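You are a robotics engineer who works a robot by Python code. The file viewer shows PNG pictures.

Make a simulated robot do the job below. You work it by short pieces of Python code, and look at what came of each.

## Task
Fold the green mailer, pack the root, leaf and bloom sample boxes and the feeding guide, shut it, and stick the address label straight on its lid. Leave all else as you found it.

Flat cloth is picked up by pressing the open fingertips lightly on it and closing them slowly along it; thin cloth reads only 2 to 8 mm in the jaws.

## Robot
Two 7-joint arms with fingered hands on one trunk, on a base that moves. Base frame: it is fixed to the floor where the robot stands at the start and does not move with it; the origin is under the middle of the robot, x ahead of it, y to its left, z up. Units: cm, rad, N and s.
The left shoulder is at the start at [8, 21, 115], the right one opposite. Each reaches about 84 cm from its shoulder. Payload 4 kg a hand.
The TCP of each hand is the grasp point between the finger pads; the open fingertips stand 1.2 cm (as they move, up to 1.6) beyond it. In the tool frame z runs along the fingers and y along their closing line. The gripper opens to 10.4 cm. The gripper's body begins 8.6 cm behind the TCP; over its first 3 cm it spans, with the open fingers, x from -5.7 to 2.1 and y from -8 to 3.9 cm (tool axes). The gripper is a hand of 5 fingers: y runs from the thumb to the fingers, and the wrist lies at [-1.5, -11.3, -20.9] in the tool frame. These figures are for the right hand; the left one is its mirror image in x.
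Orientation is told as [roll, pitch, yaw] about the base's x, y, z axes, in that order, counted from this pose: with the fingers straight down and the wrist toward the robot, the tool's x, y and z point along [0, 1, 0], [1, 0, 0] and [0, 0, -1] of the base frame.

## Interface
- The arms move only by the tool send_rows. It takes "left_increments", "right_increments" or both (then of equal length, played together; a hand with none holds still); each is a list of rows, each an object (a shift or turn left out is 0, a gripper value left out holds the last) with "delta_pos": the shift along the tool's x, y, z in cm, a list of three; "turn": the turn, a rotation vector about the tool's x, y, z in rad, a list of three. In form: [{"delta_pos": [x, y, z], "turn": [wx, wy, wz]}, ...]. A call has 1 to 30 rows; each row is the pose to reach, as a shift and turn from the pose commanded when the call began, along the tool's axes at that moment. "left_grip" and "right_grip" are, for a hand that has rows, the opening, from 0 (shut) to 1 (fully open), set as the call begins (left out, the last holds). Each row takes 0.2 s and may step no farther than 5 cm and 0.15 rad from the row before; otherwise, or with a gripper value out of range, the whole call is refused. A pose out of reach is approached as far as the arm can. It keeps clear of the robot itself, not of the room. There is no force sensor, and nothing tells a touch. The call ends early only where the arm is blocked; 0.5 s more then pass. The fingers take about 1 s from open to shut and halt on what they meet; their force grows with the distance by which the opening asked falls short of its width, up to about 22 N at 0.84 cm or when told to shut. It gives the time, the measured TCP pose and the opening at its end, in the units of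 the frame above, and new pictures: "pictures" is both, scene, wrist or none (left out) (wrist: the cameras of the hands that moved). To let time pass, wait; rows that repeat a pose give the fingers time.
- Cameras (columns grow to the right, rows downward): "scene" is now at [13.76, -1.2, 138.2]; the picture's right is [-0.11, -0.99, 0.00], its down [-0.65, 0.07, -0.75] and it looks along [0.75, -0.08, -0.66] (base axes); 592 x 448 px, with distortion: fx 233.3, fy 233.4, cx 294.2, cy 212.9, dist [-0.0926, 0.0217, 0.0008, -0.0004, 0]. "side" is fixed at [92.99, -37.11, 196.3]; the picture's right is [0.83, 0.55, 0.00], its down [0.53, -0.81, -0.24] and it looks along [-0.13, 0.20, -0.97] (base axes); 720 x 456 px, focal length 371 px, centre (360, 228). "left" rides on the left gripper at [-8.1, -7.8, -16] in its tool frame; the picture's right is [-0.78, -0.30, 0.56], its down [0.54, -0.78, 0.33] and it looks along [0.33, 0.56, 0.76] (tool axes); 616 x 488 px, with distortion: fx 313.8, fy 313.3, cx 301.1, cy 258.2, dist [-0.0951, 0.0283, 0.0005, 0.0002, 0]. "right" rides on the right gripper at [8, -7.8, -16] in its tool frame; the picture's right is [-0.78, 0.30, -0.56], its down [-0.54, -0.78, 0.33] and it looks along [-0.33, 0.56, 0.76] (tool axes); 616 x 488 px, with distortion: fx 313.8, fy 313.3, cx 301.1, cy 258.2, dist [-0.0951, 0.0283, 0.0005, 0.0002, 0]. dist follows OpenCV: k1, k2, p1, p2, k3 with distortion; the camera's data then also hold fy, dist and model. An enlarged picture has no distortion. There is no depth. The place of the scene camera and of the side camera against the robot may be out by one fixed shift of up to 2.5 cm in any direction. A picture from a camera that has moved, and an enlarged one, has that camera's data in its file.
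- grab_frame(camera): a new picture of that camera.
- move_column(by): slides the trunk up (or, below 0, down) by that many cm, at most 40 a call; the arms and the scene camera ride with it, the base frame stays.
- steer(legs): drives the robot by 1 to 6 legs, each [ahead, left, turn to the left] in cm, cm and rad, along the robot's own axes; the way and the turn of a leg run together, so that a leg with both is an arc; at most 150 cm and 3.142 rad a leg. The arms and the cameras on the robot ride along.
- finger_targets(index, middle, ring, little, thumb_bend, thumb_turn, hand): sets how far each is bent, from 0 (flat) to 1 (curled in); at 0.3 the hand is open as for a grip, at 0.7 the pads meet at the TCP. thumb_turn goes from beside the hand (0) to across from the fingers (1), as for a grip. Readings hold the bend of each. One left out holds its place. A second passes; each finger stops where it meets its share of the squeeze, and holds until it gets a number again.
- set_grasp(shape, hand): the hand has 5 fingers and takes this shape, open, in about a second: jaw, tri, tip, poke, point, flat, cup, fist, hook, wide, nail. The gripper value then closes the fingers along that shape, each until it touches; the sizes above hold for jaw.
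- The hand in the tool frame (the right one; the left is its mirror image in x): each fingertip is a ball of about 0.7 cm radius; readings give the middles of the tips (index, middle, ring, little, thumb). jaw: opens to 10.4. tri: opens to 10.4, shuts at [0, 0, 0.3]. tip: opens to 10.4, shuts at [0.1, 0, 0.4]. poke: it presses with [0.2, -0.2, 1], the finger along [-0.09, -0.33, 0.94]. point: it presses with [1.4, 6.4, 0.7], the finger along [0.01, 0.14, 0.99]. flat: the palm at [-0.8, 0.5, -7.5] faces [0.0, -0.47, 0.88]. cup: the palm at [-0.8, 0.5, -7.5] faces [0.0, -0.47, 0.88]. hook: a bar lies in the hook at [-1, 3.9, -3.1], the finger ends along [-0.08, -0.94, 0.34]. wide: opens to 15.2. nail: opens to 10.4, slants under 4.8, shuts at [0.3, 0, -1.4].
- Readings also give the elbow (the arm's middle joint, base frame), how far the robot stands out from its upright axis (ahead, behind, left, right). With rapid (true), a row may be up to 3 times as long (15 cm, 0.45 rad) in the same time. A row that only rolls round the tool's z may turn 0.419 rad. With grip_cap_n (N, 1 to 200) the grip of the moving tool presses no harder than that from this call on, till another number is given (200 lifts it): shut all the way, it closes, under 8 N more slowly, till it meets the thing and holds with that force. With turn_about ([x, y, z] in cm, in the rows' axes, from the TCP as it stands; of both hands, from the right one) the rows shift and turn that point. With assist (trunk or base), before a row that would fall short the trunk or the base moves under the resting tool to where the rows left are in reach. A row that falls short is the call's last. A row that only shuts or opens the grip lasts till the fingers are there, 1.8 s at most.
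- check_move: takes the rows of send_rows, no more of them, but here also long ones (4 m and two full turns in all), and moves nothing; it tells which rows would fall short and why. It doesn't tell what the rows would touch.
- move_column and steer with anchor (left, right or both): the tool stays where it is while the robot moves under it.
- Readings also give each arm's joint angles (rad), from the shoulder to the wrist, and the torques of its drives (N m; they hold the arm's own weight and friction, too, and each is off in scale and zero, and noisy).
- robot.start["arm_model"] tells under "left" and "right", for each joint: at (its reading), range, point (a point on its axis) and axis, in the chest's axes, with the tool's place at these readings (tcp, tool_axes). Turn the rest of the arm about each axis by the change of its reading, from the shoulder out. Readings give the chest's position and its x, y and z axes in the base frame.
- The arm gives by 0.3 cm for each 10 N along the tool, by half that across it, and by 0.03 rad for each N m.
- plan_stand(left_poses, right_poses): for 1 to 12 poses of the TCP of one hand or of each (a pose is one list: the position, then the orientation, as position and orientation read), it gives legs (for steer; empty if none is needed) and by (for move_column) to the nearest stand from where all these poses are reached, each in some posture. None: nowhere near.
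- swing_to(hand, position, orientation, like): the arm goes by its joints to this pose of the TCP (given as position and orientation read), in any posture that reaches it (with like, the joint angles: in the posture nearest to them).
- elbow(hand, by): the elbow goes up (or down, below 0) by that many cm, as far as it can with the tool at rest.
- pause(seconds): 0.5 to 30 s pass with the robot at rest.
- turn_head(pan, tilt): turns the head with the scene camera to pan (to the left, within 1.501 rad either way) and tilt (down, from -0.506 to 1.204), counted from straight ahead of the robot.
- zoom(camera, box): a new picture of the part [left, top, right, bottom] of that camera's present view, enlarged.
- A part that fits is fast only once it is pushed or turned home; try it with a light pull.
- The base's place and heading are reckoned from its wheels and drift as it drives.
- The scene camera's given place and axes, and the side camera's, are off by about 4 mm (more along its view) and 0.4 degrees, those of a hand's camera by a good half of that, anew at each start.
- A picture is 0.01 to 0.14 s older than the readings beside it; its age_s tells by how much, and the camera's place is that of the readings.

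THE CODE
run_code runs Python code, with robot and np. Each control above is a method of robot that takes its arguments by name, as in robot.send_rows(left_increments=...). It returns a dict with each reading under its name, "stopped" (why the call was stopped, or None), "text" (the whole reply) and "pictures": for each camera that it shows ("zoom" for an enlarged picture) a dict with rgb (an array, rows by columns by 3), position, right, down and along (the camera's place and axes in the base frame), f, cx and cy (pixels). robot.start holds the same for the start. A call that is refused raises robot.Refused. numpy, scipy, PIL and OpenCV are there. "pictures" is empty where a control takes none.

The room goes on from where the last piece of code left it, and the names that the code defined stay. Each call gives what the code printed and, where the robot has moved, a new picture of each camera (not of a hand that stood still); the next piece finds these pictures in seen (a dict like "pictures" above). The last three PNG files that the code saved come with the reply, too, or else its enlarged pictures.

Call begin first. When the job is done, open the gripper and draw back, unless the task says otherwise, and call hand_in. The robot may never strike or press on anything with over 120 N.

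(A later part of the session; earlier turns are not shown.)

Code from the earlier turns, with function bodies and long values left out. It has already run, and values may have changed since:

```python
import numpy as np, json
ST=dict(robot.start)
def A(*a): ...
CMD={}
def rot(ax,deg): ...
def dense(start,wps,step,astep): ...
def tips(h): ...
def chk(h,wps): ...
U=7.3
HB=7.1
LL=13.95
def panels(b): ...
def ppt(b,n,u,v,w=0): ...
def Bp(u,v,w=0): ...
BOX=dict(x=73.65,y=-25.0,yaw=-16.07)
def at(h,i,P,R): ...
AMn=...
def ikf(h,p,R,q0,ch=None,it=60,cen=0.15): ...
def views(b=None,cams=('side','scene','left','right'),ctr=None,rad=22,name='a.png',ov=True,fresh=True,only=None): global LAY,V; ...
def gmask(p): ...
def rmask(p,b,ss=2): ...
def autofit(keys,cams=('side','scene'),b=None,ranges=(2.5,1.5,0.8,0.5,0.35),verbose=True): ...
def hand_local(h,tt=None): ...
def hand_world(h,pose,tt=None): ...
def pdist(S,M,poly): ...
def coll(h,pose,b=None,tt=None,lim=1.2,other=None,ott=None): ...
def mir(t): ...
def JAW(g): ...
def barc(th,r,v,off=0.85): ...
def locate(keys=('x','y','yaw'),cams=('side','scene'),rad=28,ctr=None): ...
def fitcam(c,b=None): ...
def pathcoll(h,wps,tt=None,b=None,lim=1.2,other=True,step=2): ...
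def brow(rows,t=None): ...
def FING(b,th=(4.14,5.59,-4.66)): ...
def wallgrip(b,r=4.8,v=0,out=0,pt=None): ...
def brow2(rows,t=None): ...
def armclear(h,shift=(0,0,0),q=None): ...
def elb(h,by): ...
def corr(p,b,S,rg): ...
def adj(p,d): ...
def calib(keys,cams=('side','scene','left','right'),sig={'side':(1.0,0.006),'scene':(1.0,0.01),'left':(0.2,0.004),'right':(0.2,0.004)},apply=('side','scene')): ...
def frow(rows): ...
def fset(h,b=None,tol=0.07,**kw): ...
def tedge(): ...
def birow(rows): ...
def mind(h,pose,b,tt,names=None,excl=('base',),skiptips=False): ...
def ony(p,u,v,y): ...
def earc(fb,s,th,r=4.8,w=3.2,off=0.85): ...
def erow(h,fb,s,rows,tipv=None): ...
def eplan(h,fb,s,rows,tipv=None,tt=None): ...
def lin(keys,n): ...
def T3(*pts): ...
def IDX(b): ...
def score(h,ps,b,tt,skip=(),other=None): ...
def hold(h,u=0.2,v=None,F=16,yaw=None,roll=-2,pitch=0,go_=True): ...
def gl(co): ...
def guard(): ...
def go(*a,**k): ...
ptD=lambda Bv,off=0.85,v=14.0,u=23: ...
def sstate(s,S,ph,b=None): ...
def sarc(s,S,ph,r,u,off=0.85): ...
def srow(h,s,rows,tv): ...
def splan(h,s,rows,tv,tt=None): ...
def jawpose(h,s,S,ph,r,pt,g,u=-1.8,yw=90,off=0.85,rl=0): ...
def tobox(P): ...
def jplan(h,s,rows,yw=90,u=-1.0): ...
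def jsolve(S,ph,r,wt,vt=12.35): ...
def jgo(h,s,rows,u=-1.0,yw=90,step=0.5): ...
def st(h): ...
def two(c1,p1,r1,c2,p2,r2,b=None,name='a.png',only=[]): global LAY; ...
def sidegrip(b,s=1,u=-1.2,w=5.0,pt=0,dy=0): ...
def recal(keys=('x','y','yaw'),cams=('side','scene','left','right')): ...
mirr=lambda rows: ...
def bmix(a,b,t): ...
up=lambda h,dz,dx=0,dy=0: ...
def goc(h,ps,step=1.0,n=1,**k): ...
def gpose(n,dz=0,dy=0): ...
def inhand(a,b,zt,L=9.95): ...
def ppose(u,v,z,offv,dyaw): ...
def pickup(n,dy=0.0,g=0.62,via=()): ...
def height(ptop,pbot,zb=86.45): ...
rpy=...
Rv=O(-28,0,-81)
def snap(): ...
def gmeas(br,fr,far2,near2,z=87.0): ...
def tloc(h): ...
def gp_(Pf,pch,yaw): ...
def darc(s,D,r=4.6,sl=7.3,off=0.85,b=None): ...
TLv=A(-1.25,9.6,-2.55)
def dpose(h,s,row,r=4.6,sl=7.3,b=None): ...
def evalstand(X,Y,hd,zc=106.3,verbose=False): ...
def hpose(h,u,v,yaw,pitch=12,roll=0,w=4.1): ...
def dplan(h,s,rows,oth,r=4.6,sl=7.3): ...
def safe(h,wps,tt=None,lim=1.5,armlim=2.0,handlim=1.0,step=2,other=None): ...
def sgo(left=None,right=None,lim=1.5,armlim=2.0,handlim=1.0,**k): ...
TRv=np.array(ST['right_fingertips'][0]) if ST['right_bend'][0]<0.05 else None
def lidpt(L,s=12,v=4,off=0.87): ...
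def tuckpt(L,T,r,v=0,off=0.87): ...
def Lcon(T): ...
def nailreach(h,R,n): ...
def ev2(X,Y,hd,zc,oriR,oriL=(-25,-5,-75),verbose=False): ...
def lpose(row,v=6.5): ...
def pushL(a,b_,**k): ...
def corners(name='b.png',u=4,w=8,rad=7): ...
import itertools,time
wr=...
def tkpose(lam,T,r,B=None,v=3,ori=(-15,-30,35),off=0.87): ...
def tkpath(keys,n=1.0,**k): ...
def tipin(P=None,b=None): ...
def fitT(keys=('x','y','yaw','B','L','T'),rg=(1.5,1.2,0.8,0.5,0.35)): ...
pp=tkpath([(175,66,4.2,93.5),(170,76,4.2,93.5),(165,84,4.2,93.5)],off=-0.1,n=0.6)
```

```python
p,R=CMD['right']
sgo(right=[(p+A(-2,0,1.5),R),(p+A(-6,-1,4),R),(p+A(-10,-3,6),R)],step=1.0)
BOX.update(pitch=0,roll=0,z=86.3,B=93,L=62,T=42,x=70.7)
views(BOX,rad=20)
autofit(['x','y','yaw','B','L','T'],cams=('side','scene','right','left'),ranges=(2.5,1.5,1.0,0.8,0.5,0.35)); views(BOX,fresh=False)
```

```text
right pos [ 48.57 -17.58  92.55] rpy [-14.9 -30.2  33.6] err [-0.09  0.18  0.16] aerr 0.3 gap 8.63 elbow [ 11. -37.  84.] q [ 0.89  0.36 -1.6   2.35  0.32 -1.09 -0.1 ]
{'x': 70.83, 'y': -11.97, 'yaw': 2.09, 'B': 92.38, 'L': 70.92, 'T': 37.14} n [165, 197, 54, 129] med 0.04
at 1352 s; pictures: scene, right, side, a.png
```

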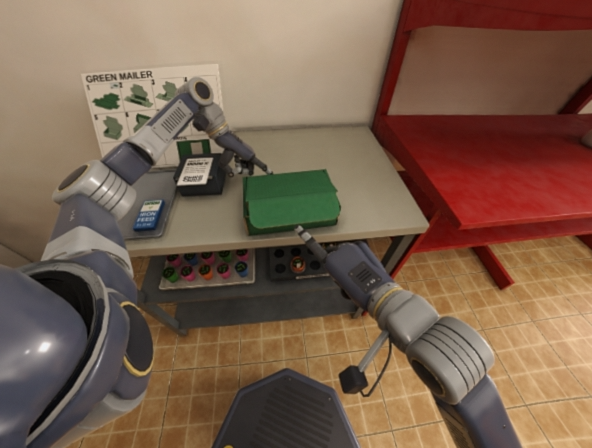

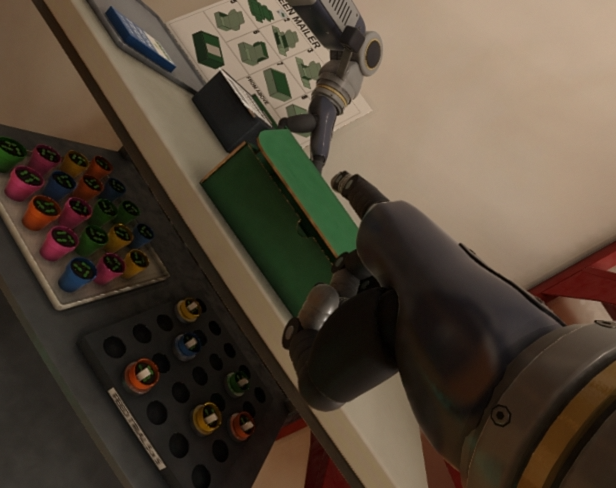

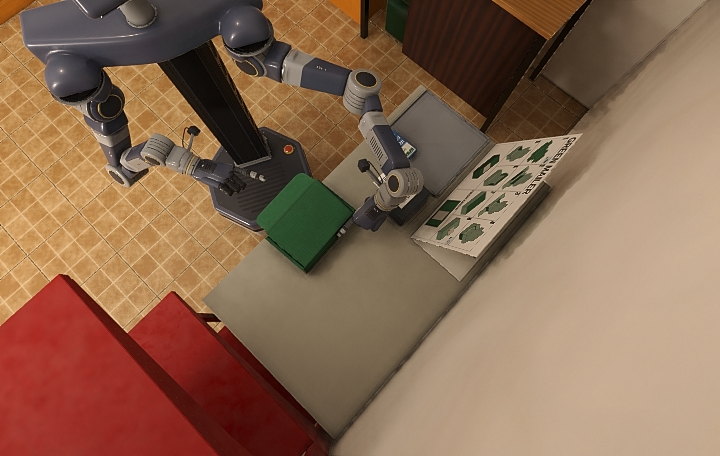

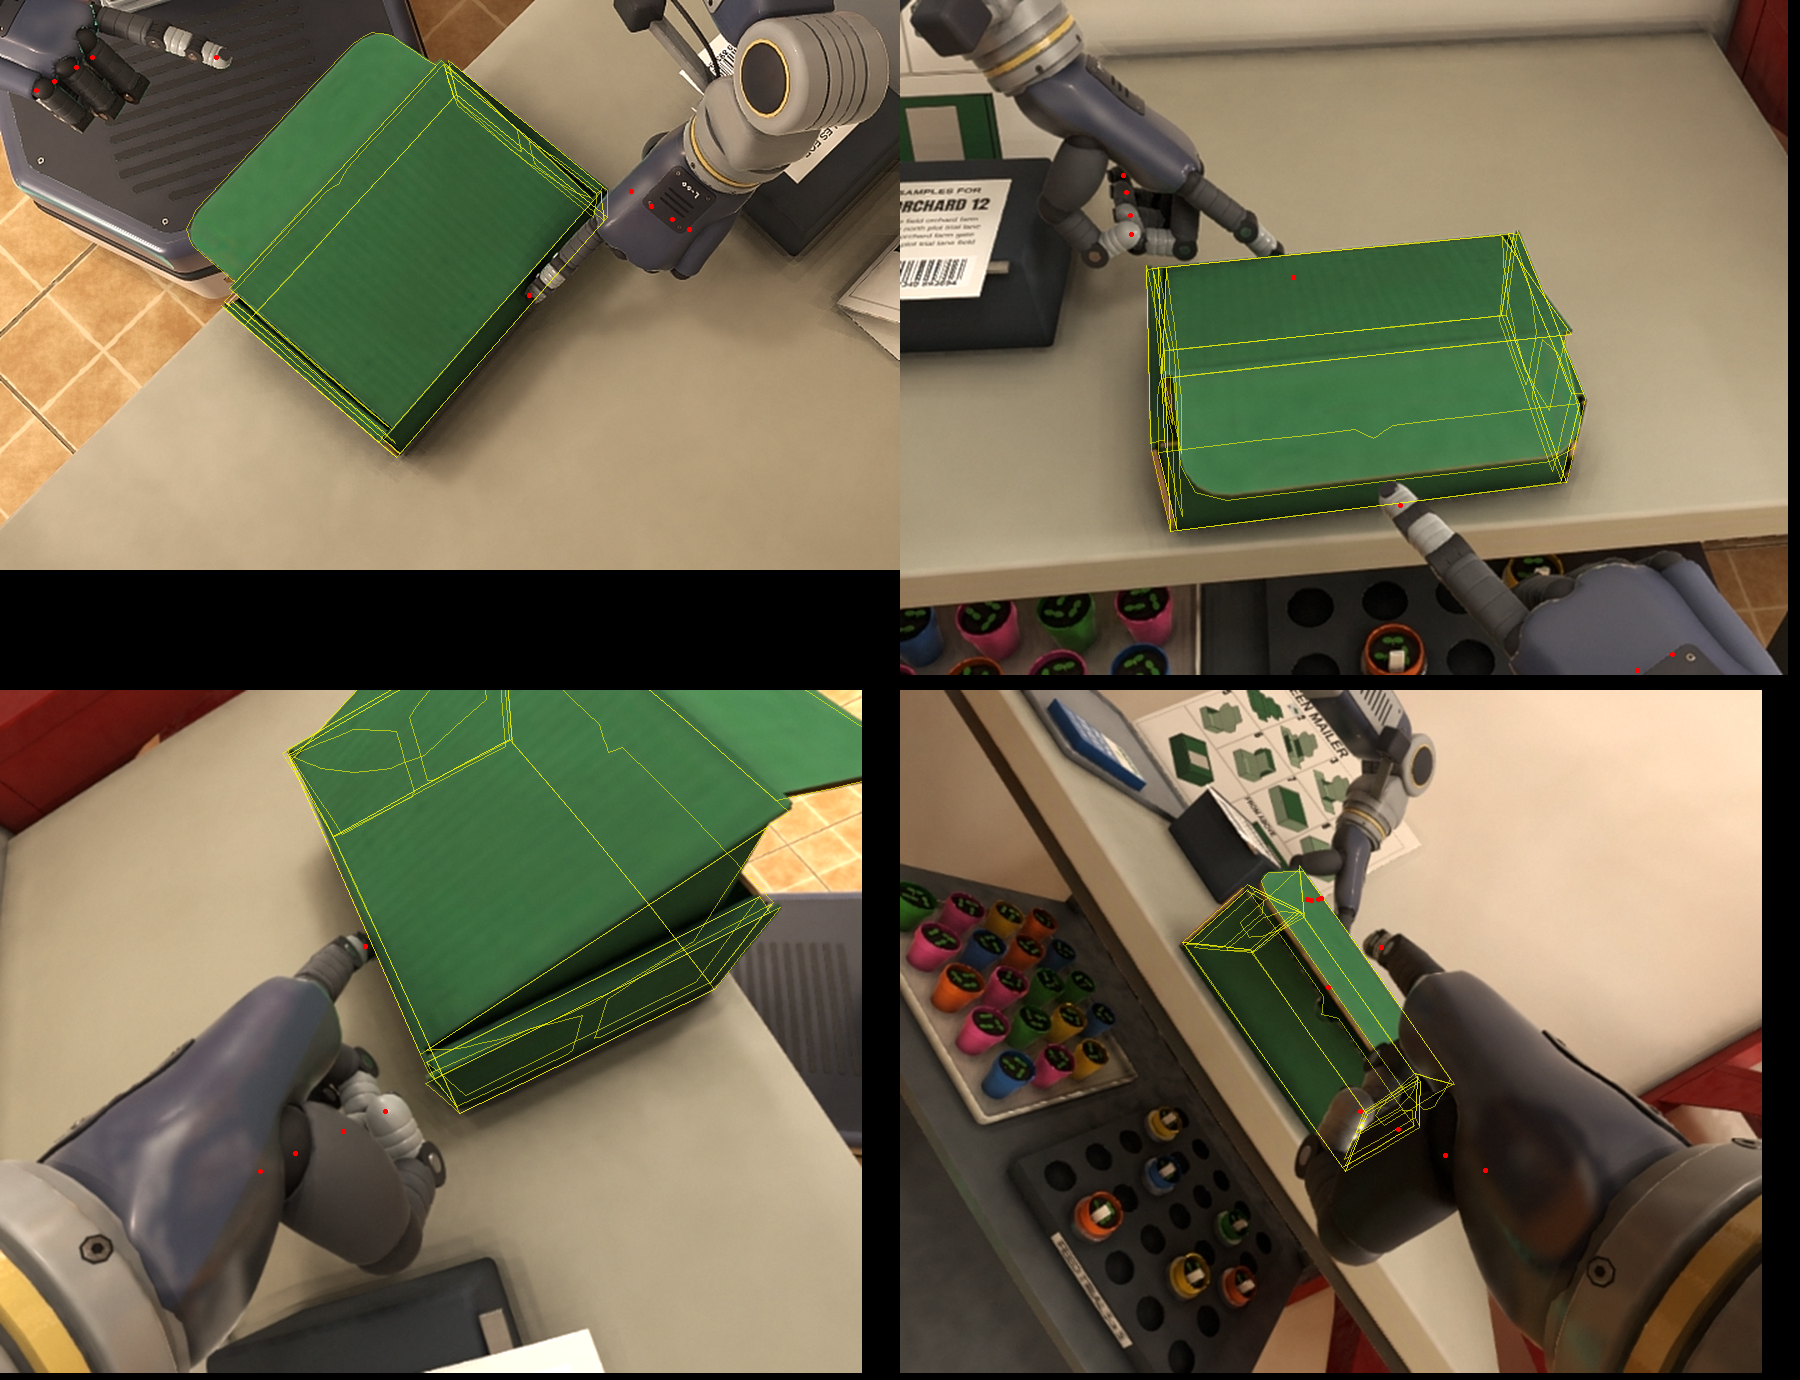

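```python
S,Lb=hand_world('right',(A(0,0,0),np.eye(3)))
for n in ('index1','index2','index3','indexT','thumb1','thumb2','thumbT','middle1','middle2'):
    m=Lb==n
    if m.any(): print(n,S[m][[0,-1]].round(2).tolist())
print(AMn['right']['rg'])
```

```text
index1 [[0.9, 3.0, -7.9, 0.95], [1.02, 6.91, -5.48, 0.9]]
index2 [[1.02, 6.91, -5.48, 0.85], [1.09, 9.12, -3.35, 0.76]]
indexT [[1.12, 9.68, -2.48, 0.72], [1.12, 9.68, -2.48, 0.72]]
thumb1 [[1.0, -2.8, -9.3, 1.4], [0.76, -4.56, -4.95, 1.1]]
thumb2 [[0.76, -4.56, -4.95, 0.85], [0.58, -1.08, -3.71, 0.75]]
thumbT [[0.55, -0.26, -4.04, 0.72], [0.55, -0.26, -4.04, 0.72]]
middle1 [[-1.1, 3.3, -7.7, 0.95], [-0.86, 2.37, -2.9, 0.9]]
middle2 [[-0.86, 2.37, -2.9, 0.85], [-0.81, -0.21, -3.97, 0.75]]
[[-1.87  1.87]
 [-1.15  2.16]
 [-2.57  2.57]
 [ 0.03  2.57]
 [-2.86  2.86]
 [-2.01  2.01]
 [-3.    3.  ]]
at 1352 s; pictures: none, as the robot has not moved
```

```python
fa=A(0.03,0.745,0.667); fa/=np.linalg.norm(fa); fx=A(1,0,0)-fa*fa[0]; fx/=np.linalg.norm(fx); fd=np.cross(fa,fx); print(fd)
def fori(tau,sig,phi):
    aw=A(np.tan(np.radians(tau)),np.tan(np.radians(sig)),-1); aw/=np.linalg.norm(aw)
    n=A(np.cos(np.radians(tau)),0,np.sin(np.radians(tau)))
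    f=np.cos(np.radians(phi))*fd+np.sin(np.radians(phi))*fx
    Mt=np.stack([fa,f,np.cross(fa,f)],1); Mw=np.stack([aw,n,np.cross(aw,n)],1)
    Rb=rot('z',BOX['yaw']); return Rb@Mw@Mt.T,Rb@aw,Rb@n
def edgepose(lam,T,ori,v=3,ext=1.6,off=0.9,B=None):
    B=BOX['B'] if B is None else B
    b=dict(BOX,B=B,L=lam-B,T=T); E=ppt(b,'T',U+HB+LL+6.6,v,0); R,aw,n=fori(*ori)
    return at('right',TRv,E-n*off+aw*ext,R),b,E
states=[(163,37),(155,65),(147,88),(143,103)]
for s in states: print(s,tobox(edgepose(*s,(0,0,0))[2]))
qr=np.array(ST['right_joint angles']); res=[]
for tau,sig,phi in itertools.product((3,),(-20,0,20,40),(-60,-30,0,30,60,90,120)):
    worst=(9,'');mm=9;q=qr
    for s in states:
        ps,b,E=edgepose(*s,(tau,sig,phi)); S,Lb=hand_world('right',ps); msk=~np.isin(Lb,['indexT','index2'])
        for n,(M,poly) in panels(b).items():
            if n not in('T','L','F'): continue
            d=np.where(msk,pdist(S,M,poly),9); i=d.argmin()
            if d[i]<worst[0]: worst=(d[i],n+'-'+Lb[i])
        q,e,m,el=ikf('right',ps[0],ps[1],q,it=80 if s==states[0] else 30); mm=min(mm,m if e<0.3 else -1)
    res.append(((tau,sig,phi),round(worst[0],1),worst[1],round(mm,2),q.round(1).tolist(),el.round(0).tolist(),{k:round(float(v),1) for k,v in armclear('right',q=q).items() if v<8}))
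for r in res: print(r)
```

```text
[ 0.    0.67 -0.75]
(163, 37) [-12.54   3.     8.92]
(155, 65) [-10.69   3.     8.75]
(147, 88) [-8.48  3.    9.29]
(143, 103) [-6.82  3.    9.46]
((3, -20, -60), np.float64(0.7), 'T-index1', np.float64(0.05), [-0.8, 1.8, -1.9, 0.4, 1.5, -2.0, -0.5], [40.0, -21.0, 119.0], {})
((3, -20, -30), np.float64(0.5), 'T-index1', np.float64(0.03), [-0.7, 1.8, -2.0, 0.5, 1.7, -2.0, 0.1], [40.0, -22.0, 121.0], {})
((3, -20, 0), np.float64(0.4), 'T-index1', np.float64(0.05), [-0.7, 1.8, -1.9, 0.6, 1.8, -2.0, 0.7], [40.0, -23.0, 121.0], {})
((3, -20, 30), np.float64(0.5), 'T-index1', np.float64(0.11), [-0.7, 1.8, -1.8, 0.7, 1.8, -1.9, 1.3], [40.0, -24.0, 120.0], {})
((3, -20, 60), np.float64(0.6), 'T-index1', np.float64(0.18), [-0.7, 1.8, -1.7, 0.7, 1.8, -1.8, 1.8], [40.0, -24.0, 119.0], {})
((3, -20, 90), np.float64(0.8), 'T-index1', np.float64(0.29), [-1.3, 1.7, 1.5, 0.7, -1.7, -1.7, 1.7], [30.0, -3.0, 116.0], {})
((3, -20, 120), np.float64(-0.1), 'T-thumbT', np.float64(0.32), [-1.3, 1.7, 1.4, 0.6, -1.6, -1.7, 2.2], [31.0, -3.0, 114.0], {})
((3, 0, -60), np.float64(0.1), 'T-little1', np.float64(0.21), [-0.5, 1.8, -1.7, 0.7, 1.7, -1.8, -0.5], [40.0, -30.0, 119.0], {})
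((3, 0, -30), np.float64(0.6), 'T-index1', np.float64(0.19), [-0.4, 1.8, -1.7, 0.8, 1.8, -1.8, 0.1], [40.0, -31.0, 120.0], {})
((3, 0, 0), np.float64(0.5), 'T-index1', np.float64(0.2), [-0.4, 1.8, -1.6, 0.8, 1.9, -1.8, 0.7], [40.0, -32.0, 119.0], {})
((3, 0, 30), np.float64(0.5), 'T-index1', np.float64(0.25), [-0.4, 1.8, -1.6, 0.9, 1.9, -1.8, 1.3], [40.0, -32.0, 118.0], {})
((3, 0, 60), np.float64(0.6), 'T-index1', np.float64(0.31), [-0.4, 1.7, -1.5, 0.9, 1.8, -1.7, 1.8], [40.0, -32.0, 117.0], {})
((3, 0, 90), np.float64(0.8), 'T-index1', np.float64(0.38), [-0.4, 1.7, -1.4, 0.9, 1.7, -1.6, 2.3], [41.0, -31.0, 116.0], {})
((3, 0, 120), np.float64(0.8), 'L-thumb2', np.float64(0.33), [-1.3, 1.7, 1.5, 0.9, -1.4, -1.7, 2.0], [31.0, -4.0, 116.0], {})
((3, 20, -60), np.float64(-0.9), 'T-little1', np.float64(0.34), [-0.2, 1.7, -1.5, 0.8, 1.7, -1.7, -0.5], [39.0, -37.0, 115.0], {})
((3, 20, -30), np.float64(0.6), 'T-index1', np.float64(0.32), [-0.2, 1.7, -1.5, 0.9, 1.9, -1.7, 0.0], [39.0, -37.0, 116.0], {})
((3, 20, 0), np.float64(0.5), 'T-index1', np.float64(0.32), [-0.2, 1.7, -1.4, 0.9, 1.9, -1.7, 0.6], [39.0, -38.0, 115.0], {})
((3, 20, 30), np.float64(0.4), 'T-index1', np.float64(0.36), [-0.2, 1.6, -1.4, 1.0, 1.9, -1.6, 1.1], [39.0, -39.0, 114.0], {})
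((3, 20, 60), np.float64(0.5), 'T-index1', np.float64(0.42), [-0.2, 1.6, -1.3, 1.0, 1.9, -1.6, 1.7], [39.0, -38.0, 112.0], {})
((3, 20, 90), np.float64(0.7), 'T-index1', np.float64(0.5), [-0.2, 1.6, -1.2, 1.0, 1.8, -1.5, 2.2], [39.0, -37.0, 112.0], {})
((3, 20, 120), np.float64(0.9), 'T-index1', np.float64(0.06), [-0.2, 1.6, -1.3, 1.0, 1.8, -1.4, 2.7], [39.0, -37.0, 113.0], {})
((3, 40, -60), np.float64(-1.2), 'T-palm', np.float64(0.45), [-0.1, 1.5, -1.3, 0.9, 1.8, -1.6, -0.7], [38.0, -40.0, 110.0], {})
((3, 40, -30), np.float64(-0.5), 'T-palm', np.float64(0.41), [-0.0, 1.5, -1.3, 0.9, 1.9, -1.6, -0.2], [37.0, -41.0, 110.0], {})
((3, 40, 0), np.float64(0.3), 'T-index1', np.float64(0.4), [-0.0, 1.5, -1.3, 1.0, 2.0, -1.6, 0.4], [37.0, -42.0, 109.0], {})
((3, 40, 30), np.float64(0.2), 'T-index1', np.float64(0.42), [-0.0, 1.4, -1.2, 1.0, 2.0, -1.6, 1.0], [36.0, -42.0, 108.0], {})
((3, 40, 60), np.float64(0.3), 'T-index1', np.float64(0.48), [-0.0, 1.4, -1.1, 1.1, 2.0, -1.5, 1.5], [36.0, -42.0, 106.0], {})
((3, 40, 90), np.float64(0.4), 'T-index1', np.float64(0.56), [-0.0, 1.4, -1.1, 1.1, 1.9, -1.4, 2.1], [37.0, -41.0, 106.0], {})
((3, 40, 120), np.float64(0.6), 'T-index1', np.float64(0.69), [-0.0, 1.4, -1.2, 1.0, -1.2, 1.3, -0.6], [37.0, -41.0, 108.0], {})
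at 1352 s; pictures: none, as the robot has not moved
```

```python
ORI=(3,20,90)
ps0,b0,E0=edgepose(163.3,37,ORI,off=3.0)
Rv=ps0[1]; print(ps0[0], rpy(Rv) if 'rpy' in globals() else '')
p,R=CMD['right']
wr=[(p+A(-2,-3,8),R),(ps0[0]+A(-5,-2,6),Rv),(ps0[0]+A(-1,0,0),Rv),ps0]
pathcoll('right',wr,lim=1.5); print(safe('right',wr)); print(chk('right',wr)[:900])
q=np.array(ST['right_joint angles'])
for ps in dense(CMD['right'],wr,4,0.3):
    q,e,m,el=ikf('right',ps[0],ps[1],q,it=30); print(q.round(2),round(e,2),round(m,2),el.round(0))
```

```text
Traceback (most recent call last):
  File "code258", line 3, in <module>
    Rv=ps0[1]; print(ps0[0], rpy(Rv) if 'rpy' in globals() else '')
                             ~~~^^^^
TypeError: 'tuple' object is not callable
at 1352 s; pictures: none, as the robot has not moved
```

```python
p,R=CMD['right']; print(ps0[0])
wr=[(p+A(-2,-3,8),R),(ps0[0]+A(-5,-2,6),Rv),(ps0[0]+A(-1,0,0),Rv),ps0]
pathcoll('right',wr,lim=1.5); print(safe('right',wr)); print(chk('right',wr)[:900])
q=np.array(ST['right_joint angles'])
for ps in dense(CMD['right'],wr,4,0.3):
    q,e,m,el=ikf('right',ps[0],ps[1],q,it=30); print(q.round(2),round(e,2),round(m,2),el.round(0))
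```

```text
[ 53.75  -3.17 101.42]
{}
every row is in reach
right fingertips at the last pose, as now bent (base frame): [[52.9, -18.5, 93.5], [50.8, -16.5, 103.7], [49.2, -16.9, 104.2], [47.9, -17.3, 104.5], [52.4, -16.1, 103.4]]
[ 0.77  0.45 -1.4   2.39  0.42 -1.18 -0.06] 0.0 0.18 [ 13. -39.  85.]
[ 0.7   0.62 -1.27  2.43  0.54 -1.25  0.06] 0.0 0.14 [ 15. -43.  87.]
[ 0.71  0.84 -1.2   2.45  0.69 -1.26  0.21] 0.0 0.12 [ 17. -47.  92.]
[ 0.54  1.23 -1.19  2.39  0.75 -1.39  0.81] 0.0 0.17 [ 24. -51. 101.]
[ 0.43  1.52 -1.19  2.29  0.97 -1.45  1.23] 0.0 0.28 [ 27. -51. 110.]
[ 0.34  1.65 -1.17  2.16  1.17 -1.51  1.48] 0.0 0.4 [ 30. -50. 114.]
[ 0.26  1.71 -1.16  2.03  1.35 -1.56  1.68] 0.0 0.45 [ 31. -48. 116.]
[ 0.21  1.74 -1.16  1.9   1.5  -1.58  1.85] 0.0 0.42 [ 32. -47. 116.]
[ 0.17  1.75 -1.16  1.78  1.64 -1.59  2.02] 0.0 0.41 [ 33. -46. 117.]
[ 0.14  1.74 -1.17  1.69  1.77 -1.59  2.2 ] 0.0 0.42 [ 34. -45. 116.]
[ 0.12  1.71 -1.17  1.63  1.88 -1.56  2.38] 0.0 0.45 [ 34. -45. 116.]
[ 0.12  1.69 -1.19  1.59  1.99 -1.48  2.57] 0.0 0.43 [ 34. -45. 115.]
[ 0.07  1.62 -1.24  1.54  1.92 -1.44  2.53] 0.0 0.47 [ 35. -44. 113.]
[ 0.02  1.56 -1.28  1.48  1.85 -1.41  2.48] 0.0 0.52 [ 36. -43. 111.]
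[-0.    1.56 -1.28  1.43  1.85 -1.42  2.45] 0.0 0.55 [ 37. -42. 111.]
at 1352 s; pictures: scene, side
```

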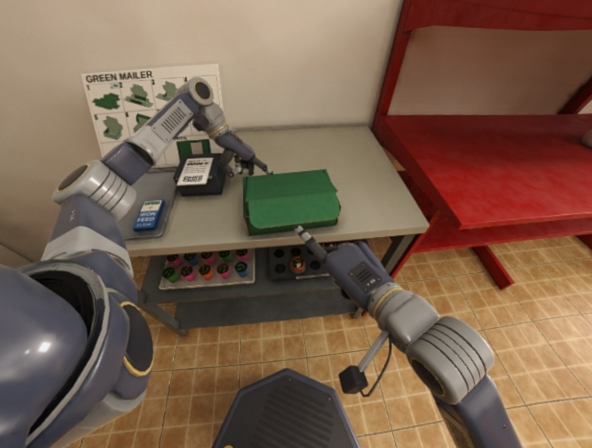

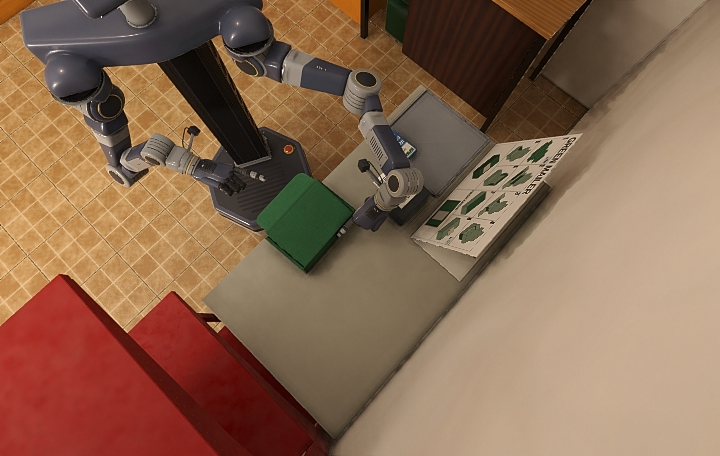

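```python
sgo(right=wr)
RL_=CMD['left'][1]
wl=[at('left',TLv,Bp(8.6,3,4.8),RL_),at('left',TLv,Bp(8.6,3,5.7),RL_),at('left',TLv,Bp(7.9,3,5.7),RL_)]
pathcoll('left',wl,lim=0.6); sgo(left=wl,lim=1.0,step=0.6)
views(BOX,rad=20)
autofit(['x','y','yaw','B','L','T'],cams=('side','scene','right','left'),ranges=(1.0,0.8,0.5,0.35)); views(BOX,fresh=False)
print(tobox(tips('right')[0]),tobox(tips('left')[0]))
```

```text
right pos [ 53.76  -3.1  101.49] rpy [  4.   68.1 -83.5] err [0.01 0.07 0.07] aerr 0.2 gap 8.63 elbow [ 37. -41. 107.] q [-0.06  1.44 -1.11  1.45  1.68 -1.56  2.5 ]
  0 [79.67  1.32 90.37] HOLDER-thumb1 2.2
  2 [78.97  1.29 91.27] B-indexT 0.0; B-index2 0.3; L-index2 0.4
left margins {'holder': 1.2}
left pos [79.11  1.21 91.4 ] rpy [-15.4  12.  -89. ] err [ 0.13 -0.08  0.13] aerr 0.4 gap 8.5 elbow [ 59.  22. 108.] q [ 0.87  1.47 -1.24  0.82  1.77 -1.72 -0.94]
{'x': 70.83, 'y': -11.96, 'yaw': 1.96, 'B': 93.05, 'L': 70.07, 'T': 39.29} n [172, 120, 71, 145] med 0.03
[-15.34   3.55   7.19] [8.01 2.9  5.68]
at 1360 s; pictures: scene, right, left, side, a.png
```

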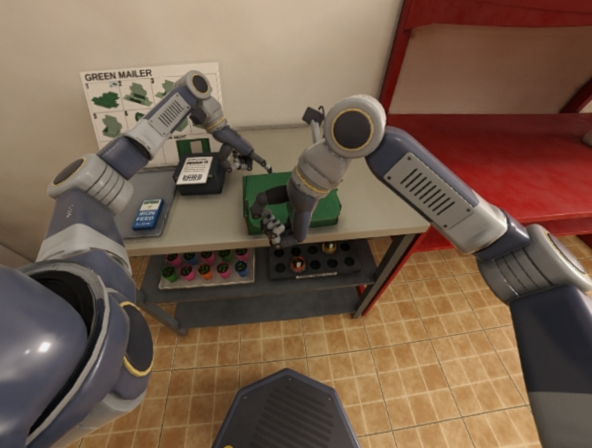

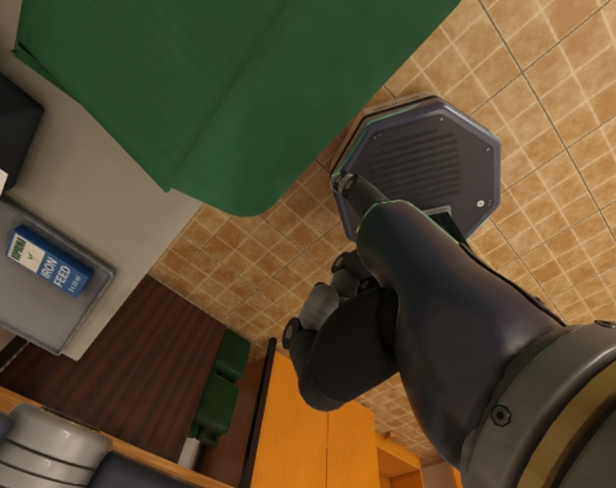

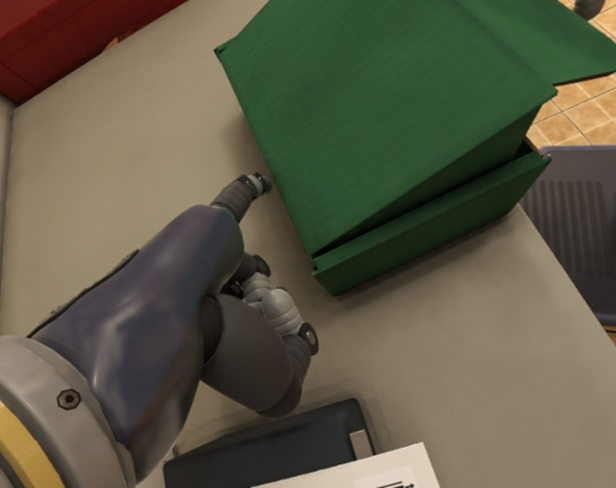

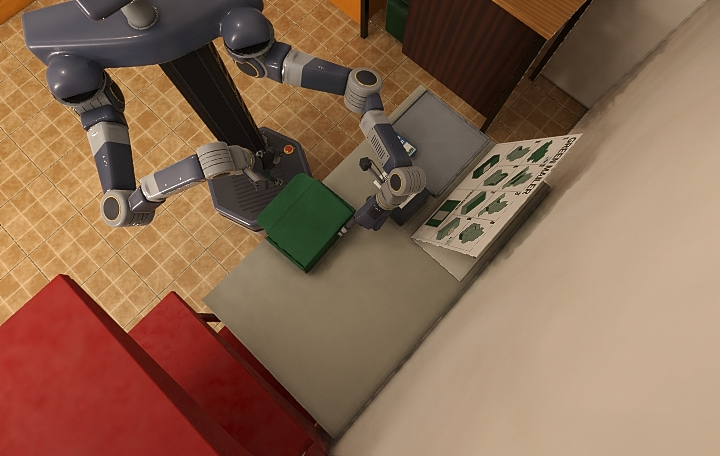

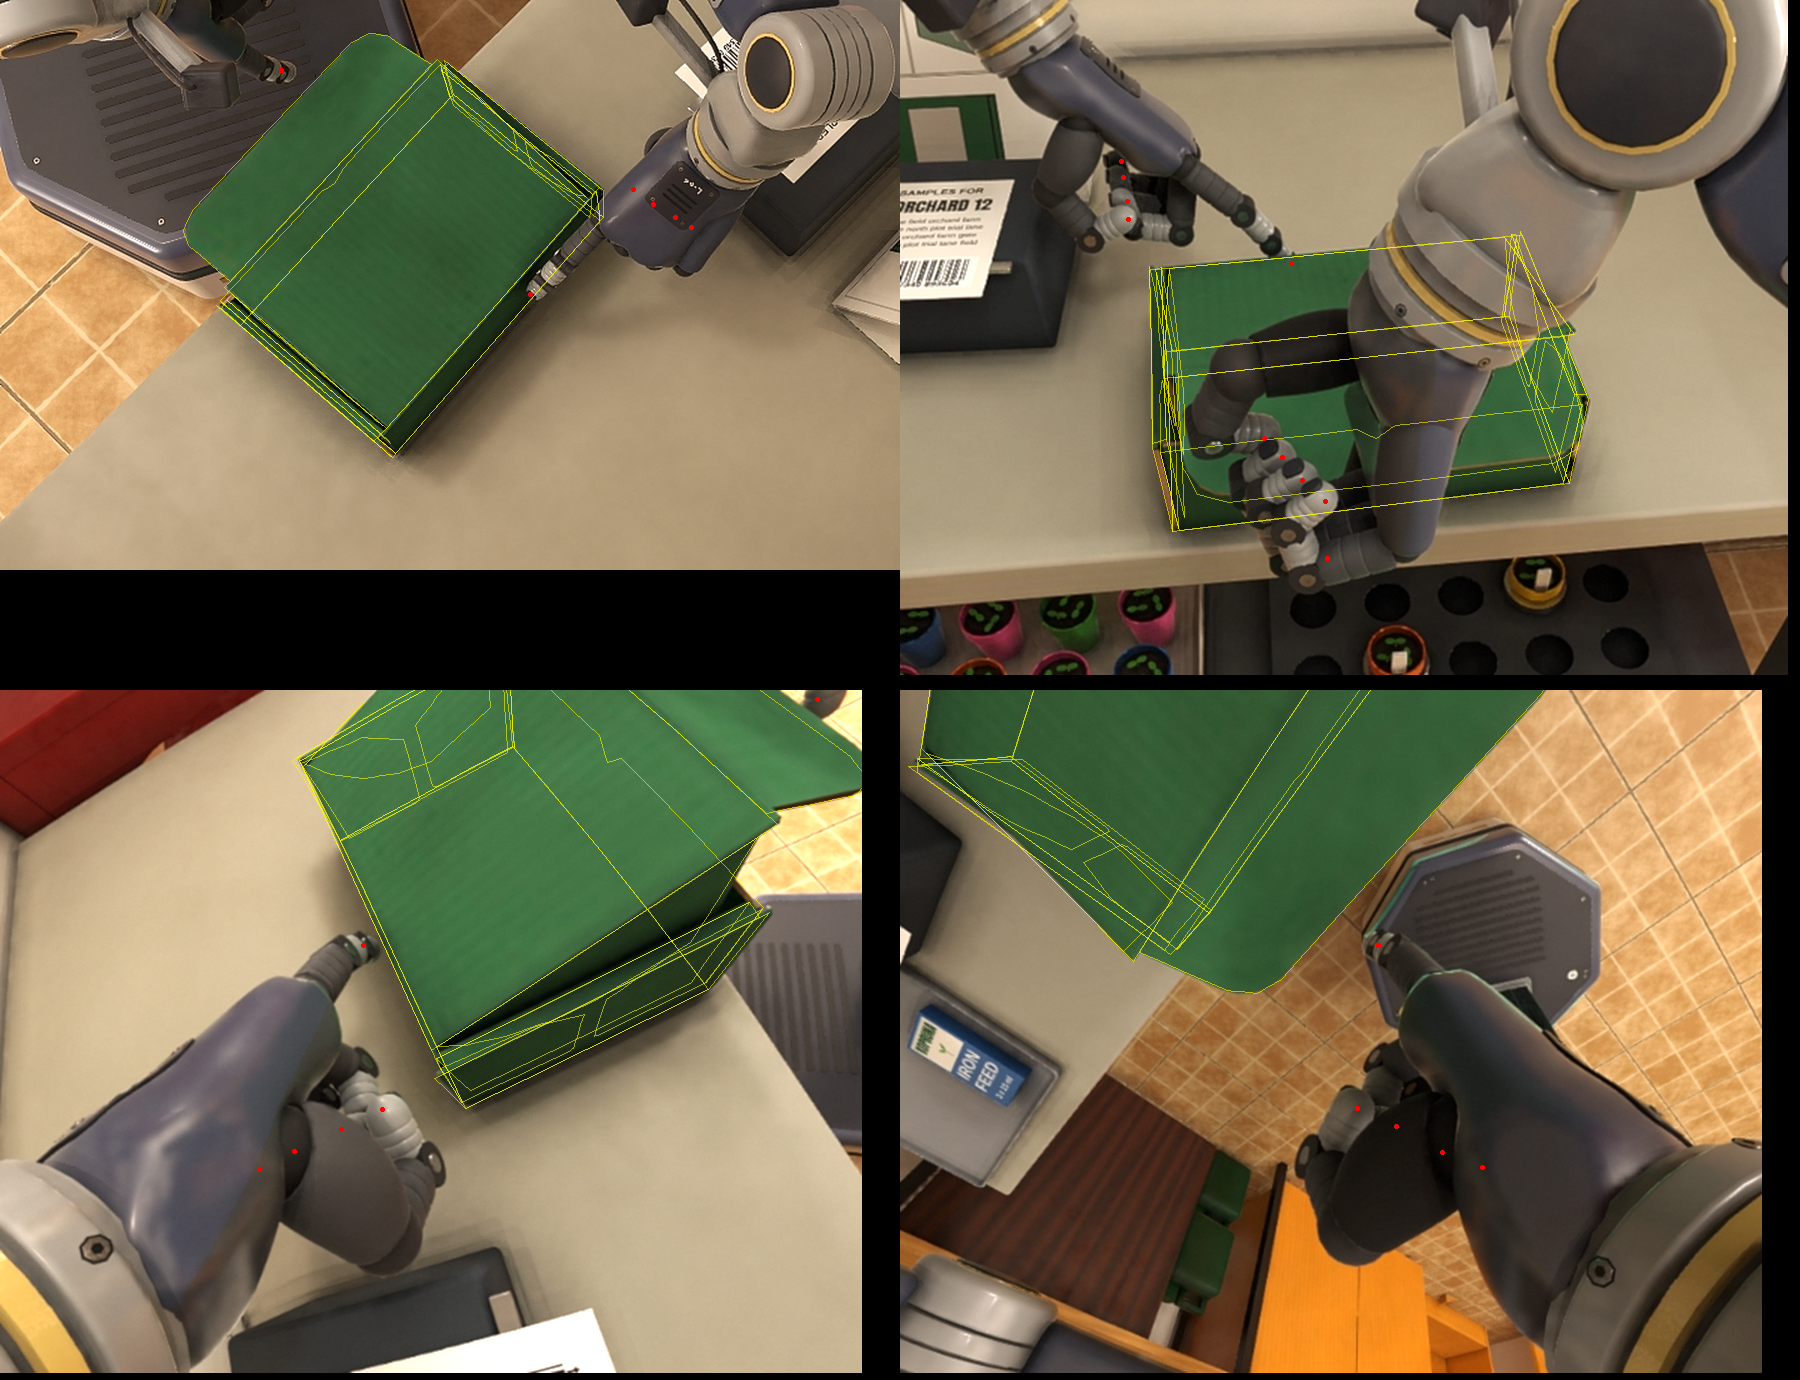

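```python
def epath(keys,n=0.7,**k):
    out=[]
    for a,c in zip(keys[:-1],keys[1:]):
        a=np.array(a,float);c=np.array(c,float)
        f=lambda z:edgepose(z[0],z[1],ORI,off=z[2],**k)
        m=max(1,int(np.ceil(np.linalg.norm(f(a)[0][0]-f(c)[0][0])/n)))
        for i in range(1,m+1): out.append(f(a+(c-a)*i/m))
    return out
def fitE(keys=('x','y','yaw','B','L','T'),rg=(1.5,1.2,0.8,0.5,0.35)):
    views(BOX,rad=18); autofit(list(keys),cams=('side','scene','right','left'),ranges=rg); views(BOX,fresh=False)
    print('lam %.1f'%(BOX['B']+BOX['L']),'tip',tobox(tips('right')[0]),'cmd',tobox(CMD['right'][0]+CMD['right'][1]@A(*TRv)),'left tip',tobox(tips('left')[0]),'edge',tobox(ppt(BOX,'T',U+HB+LL+6.6,3,0)))
pp=epath([(163,39,3),(163,39,0.9),(158,53,0.2),(152,70,-0.8)])
print([tobox(x[0][0]+x[0][1]@A(*TRv)).round(1).tolist() for x in pp])
sgo(right=[x[0] for x in pp],step=0.7)
BOX.update(L=60,T=67,x=BOX['x']+0.6)
fitE()
```

```text
[[-14.9, 3.5, 7.1], [-14.4, 3.5, 7.1], [-13.9, 3.5, 7.1], [-13.4, 3.5, 7.1], [-12.9, 3.5, 7.2], [-12.3, 3.5, 7.3], [-11.8, 3.5, 7.4], [-11.2, 3.5, 7.5], [-10.6, 3.5, 7.6], [-10.0, 3.5, 7.7], [-9.4, 3.5, 7.8]]
right pos [ 59.75  -2.83 102.12] rpy [  2.3  68.  -85.6] err [-0.06  0.08  0.09] aerr 0.6 gap 8.53 elbow [ 39. -38. 109.] q [-0.17  1.49 -1.1   1.15  1.68 -1.58  2.34]
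{'x': 71.71, 'y': -12.17, 'yaw': 1.87, 'B': 93.86, 'L': 53.67, 'T': 81.84} n [177, 156, 73, 131] med 0.04
lam 147.5 tip [-10.58   3.97   7.85] cmd [-10.3    3.77   7.76] left tip [7.42 3.   5.7 ] edge [-9.24  3.    9.56]
at 1363 s; pictures: scene, right, side, a.png
```

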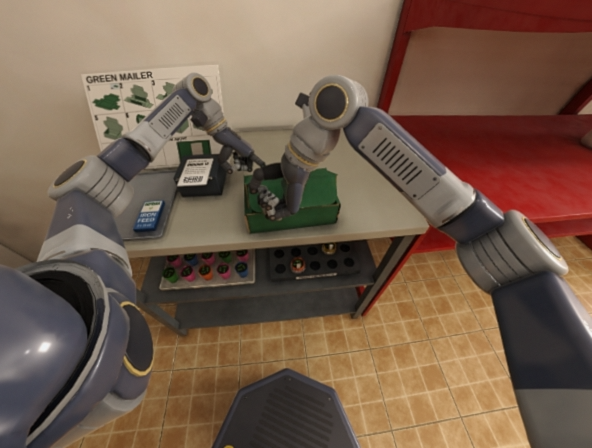

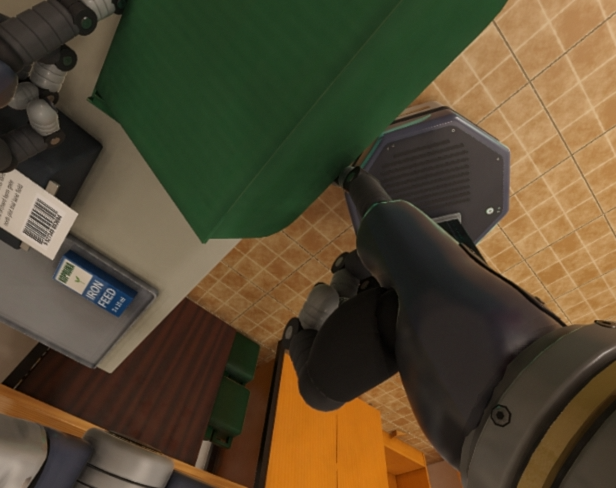

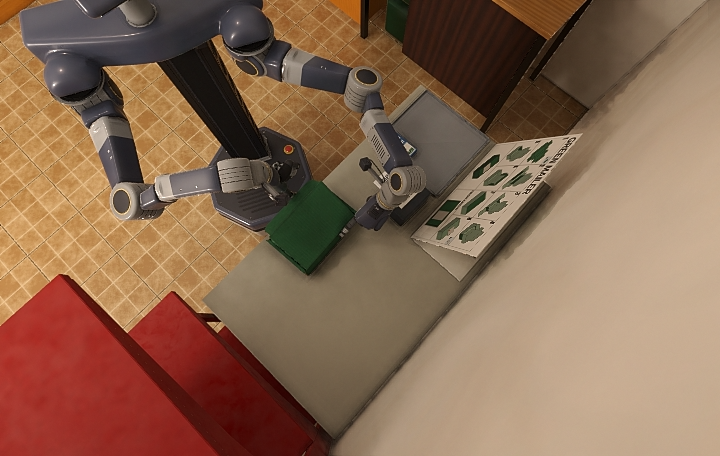

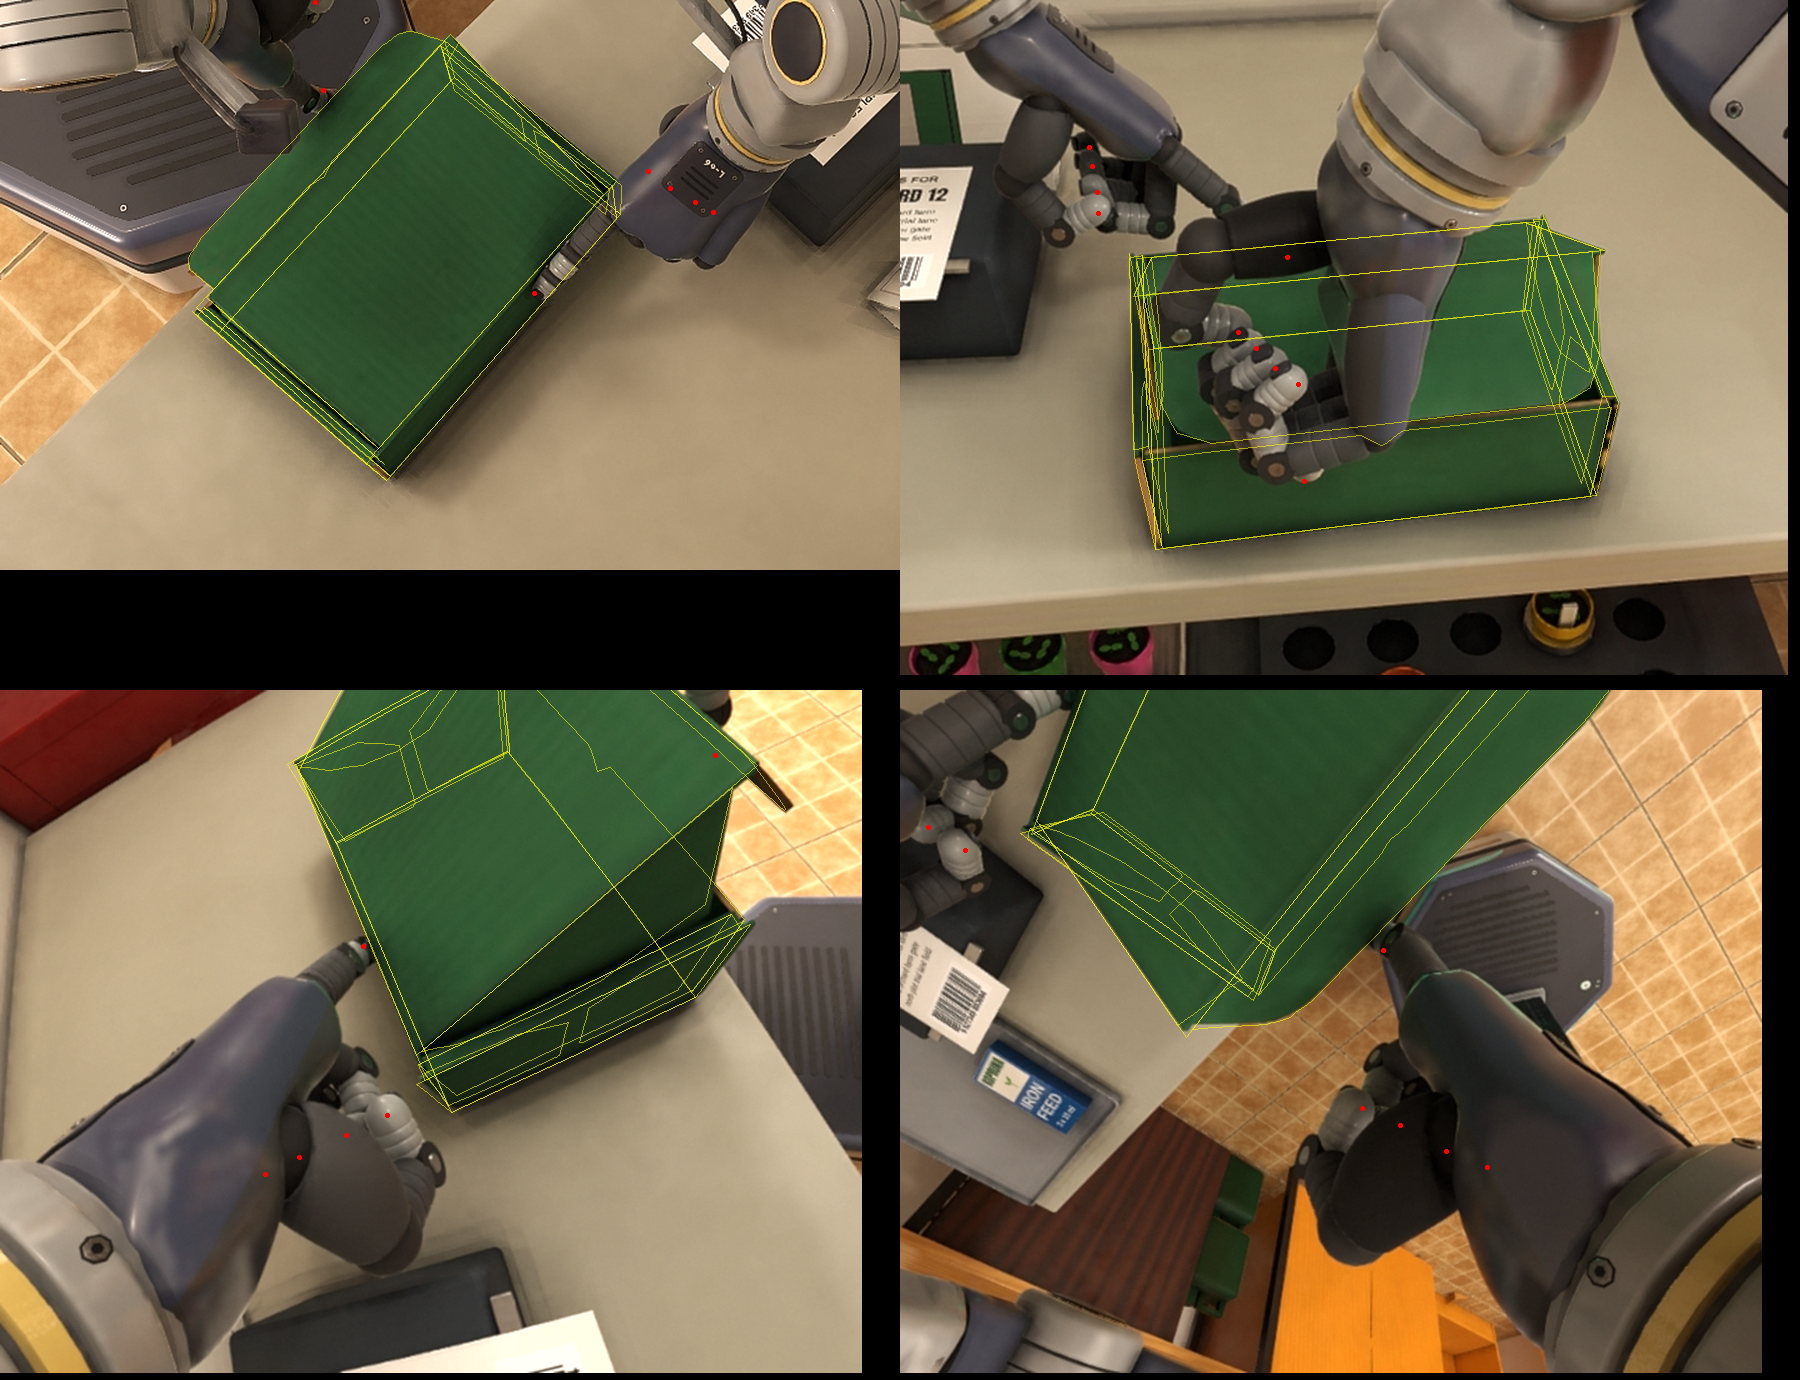

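```python
pp=epath([(147.5,82,0.95),(144,93,0.9),(140.5,104,0.85)],ext=1.7)
print([tobox(x[0][0]+x[0][1]@A(*TRv)).round(1).tolist() for x in pp])
for ps,b,E in pp[-2:]: print(coll('right',ps,b,lim=0.8))
sgo(right=[x[0] for x in pp],step=0.6)
BOX.update(L=47,T=103)
fitE()
```

```text
[[-9.5, 3.6, 8.0], [-8.9, 3.6, 8.1], [-8.2, 3.6, 8.2], [-7.5, 3.6, 8.4]]
T-index2 -0.0
F-indexT 0.7; T-index2 -0.0
right pos [ 62.39  -2.98 102.77] rpy [  2.7  68.1 -85. ] err [-0.18  0.03  0.14] aerr 0.4 gap 8.76 elbow [ 39. -36. 110.] q [-0.24  1.52 -1.09  0.99  1.68 -1.6   2.25]
{'x': 71.38, 'y': -12.36, 'yaw': 3.98, 'B': 96.11, 'L': 42.14, 'T': 110.1} n [188, 60, 17, 147] med 0.06
lam 138.2 tip [-7.52  3.62  8.41] cmd [-7.07  4.02  8.36] left tip [7.89 2.37 6.25] edge [-6.3   3.   10.21]
at 1368 s; pictures: scene, right, left, side, a.png
```

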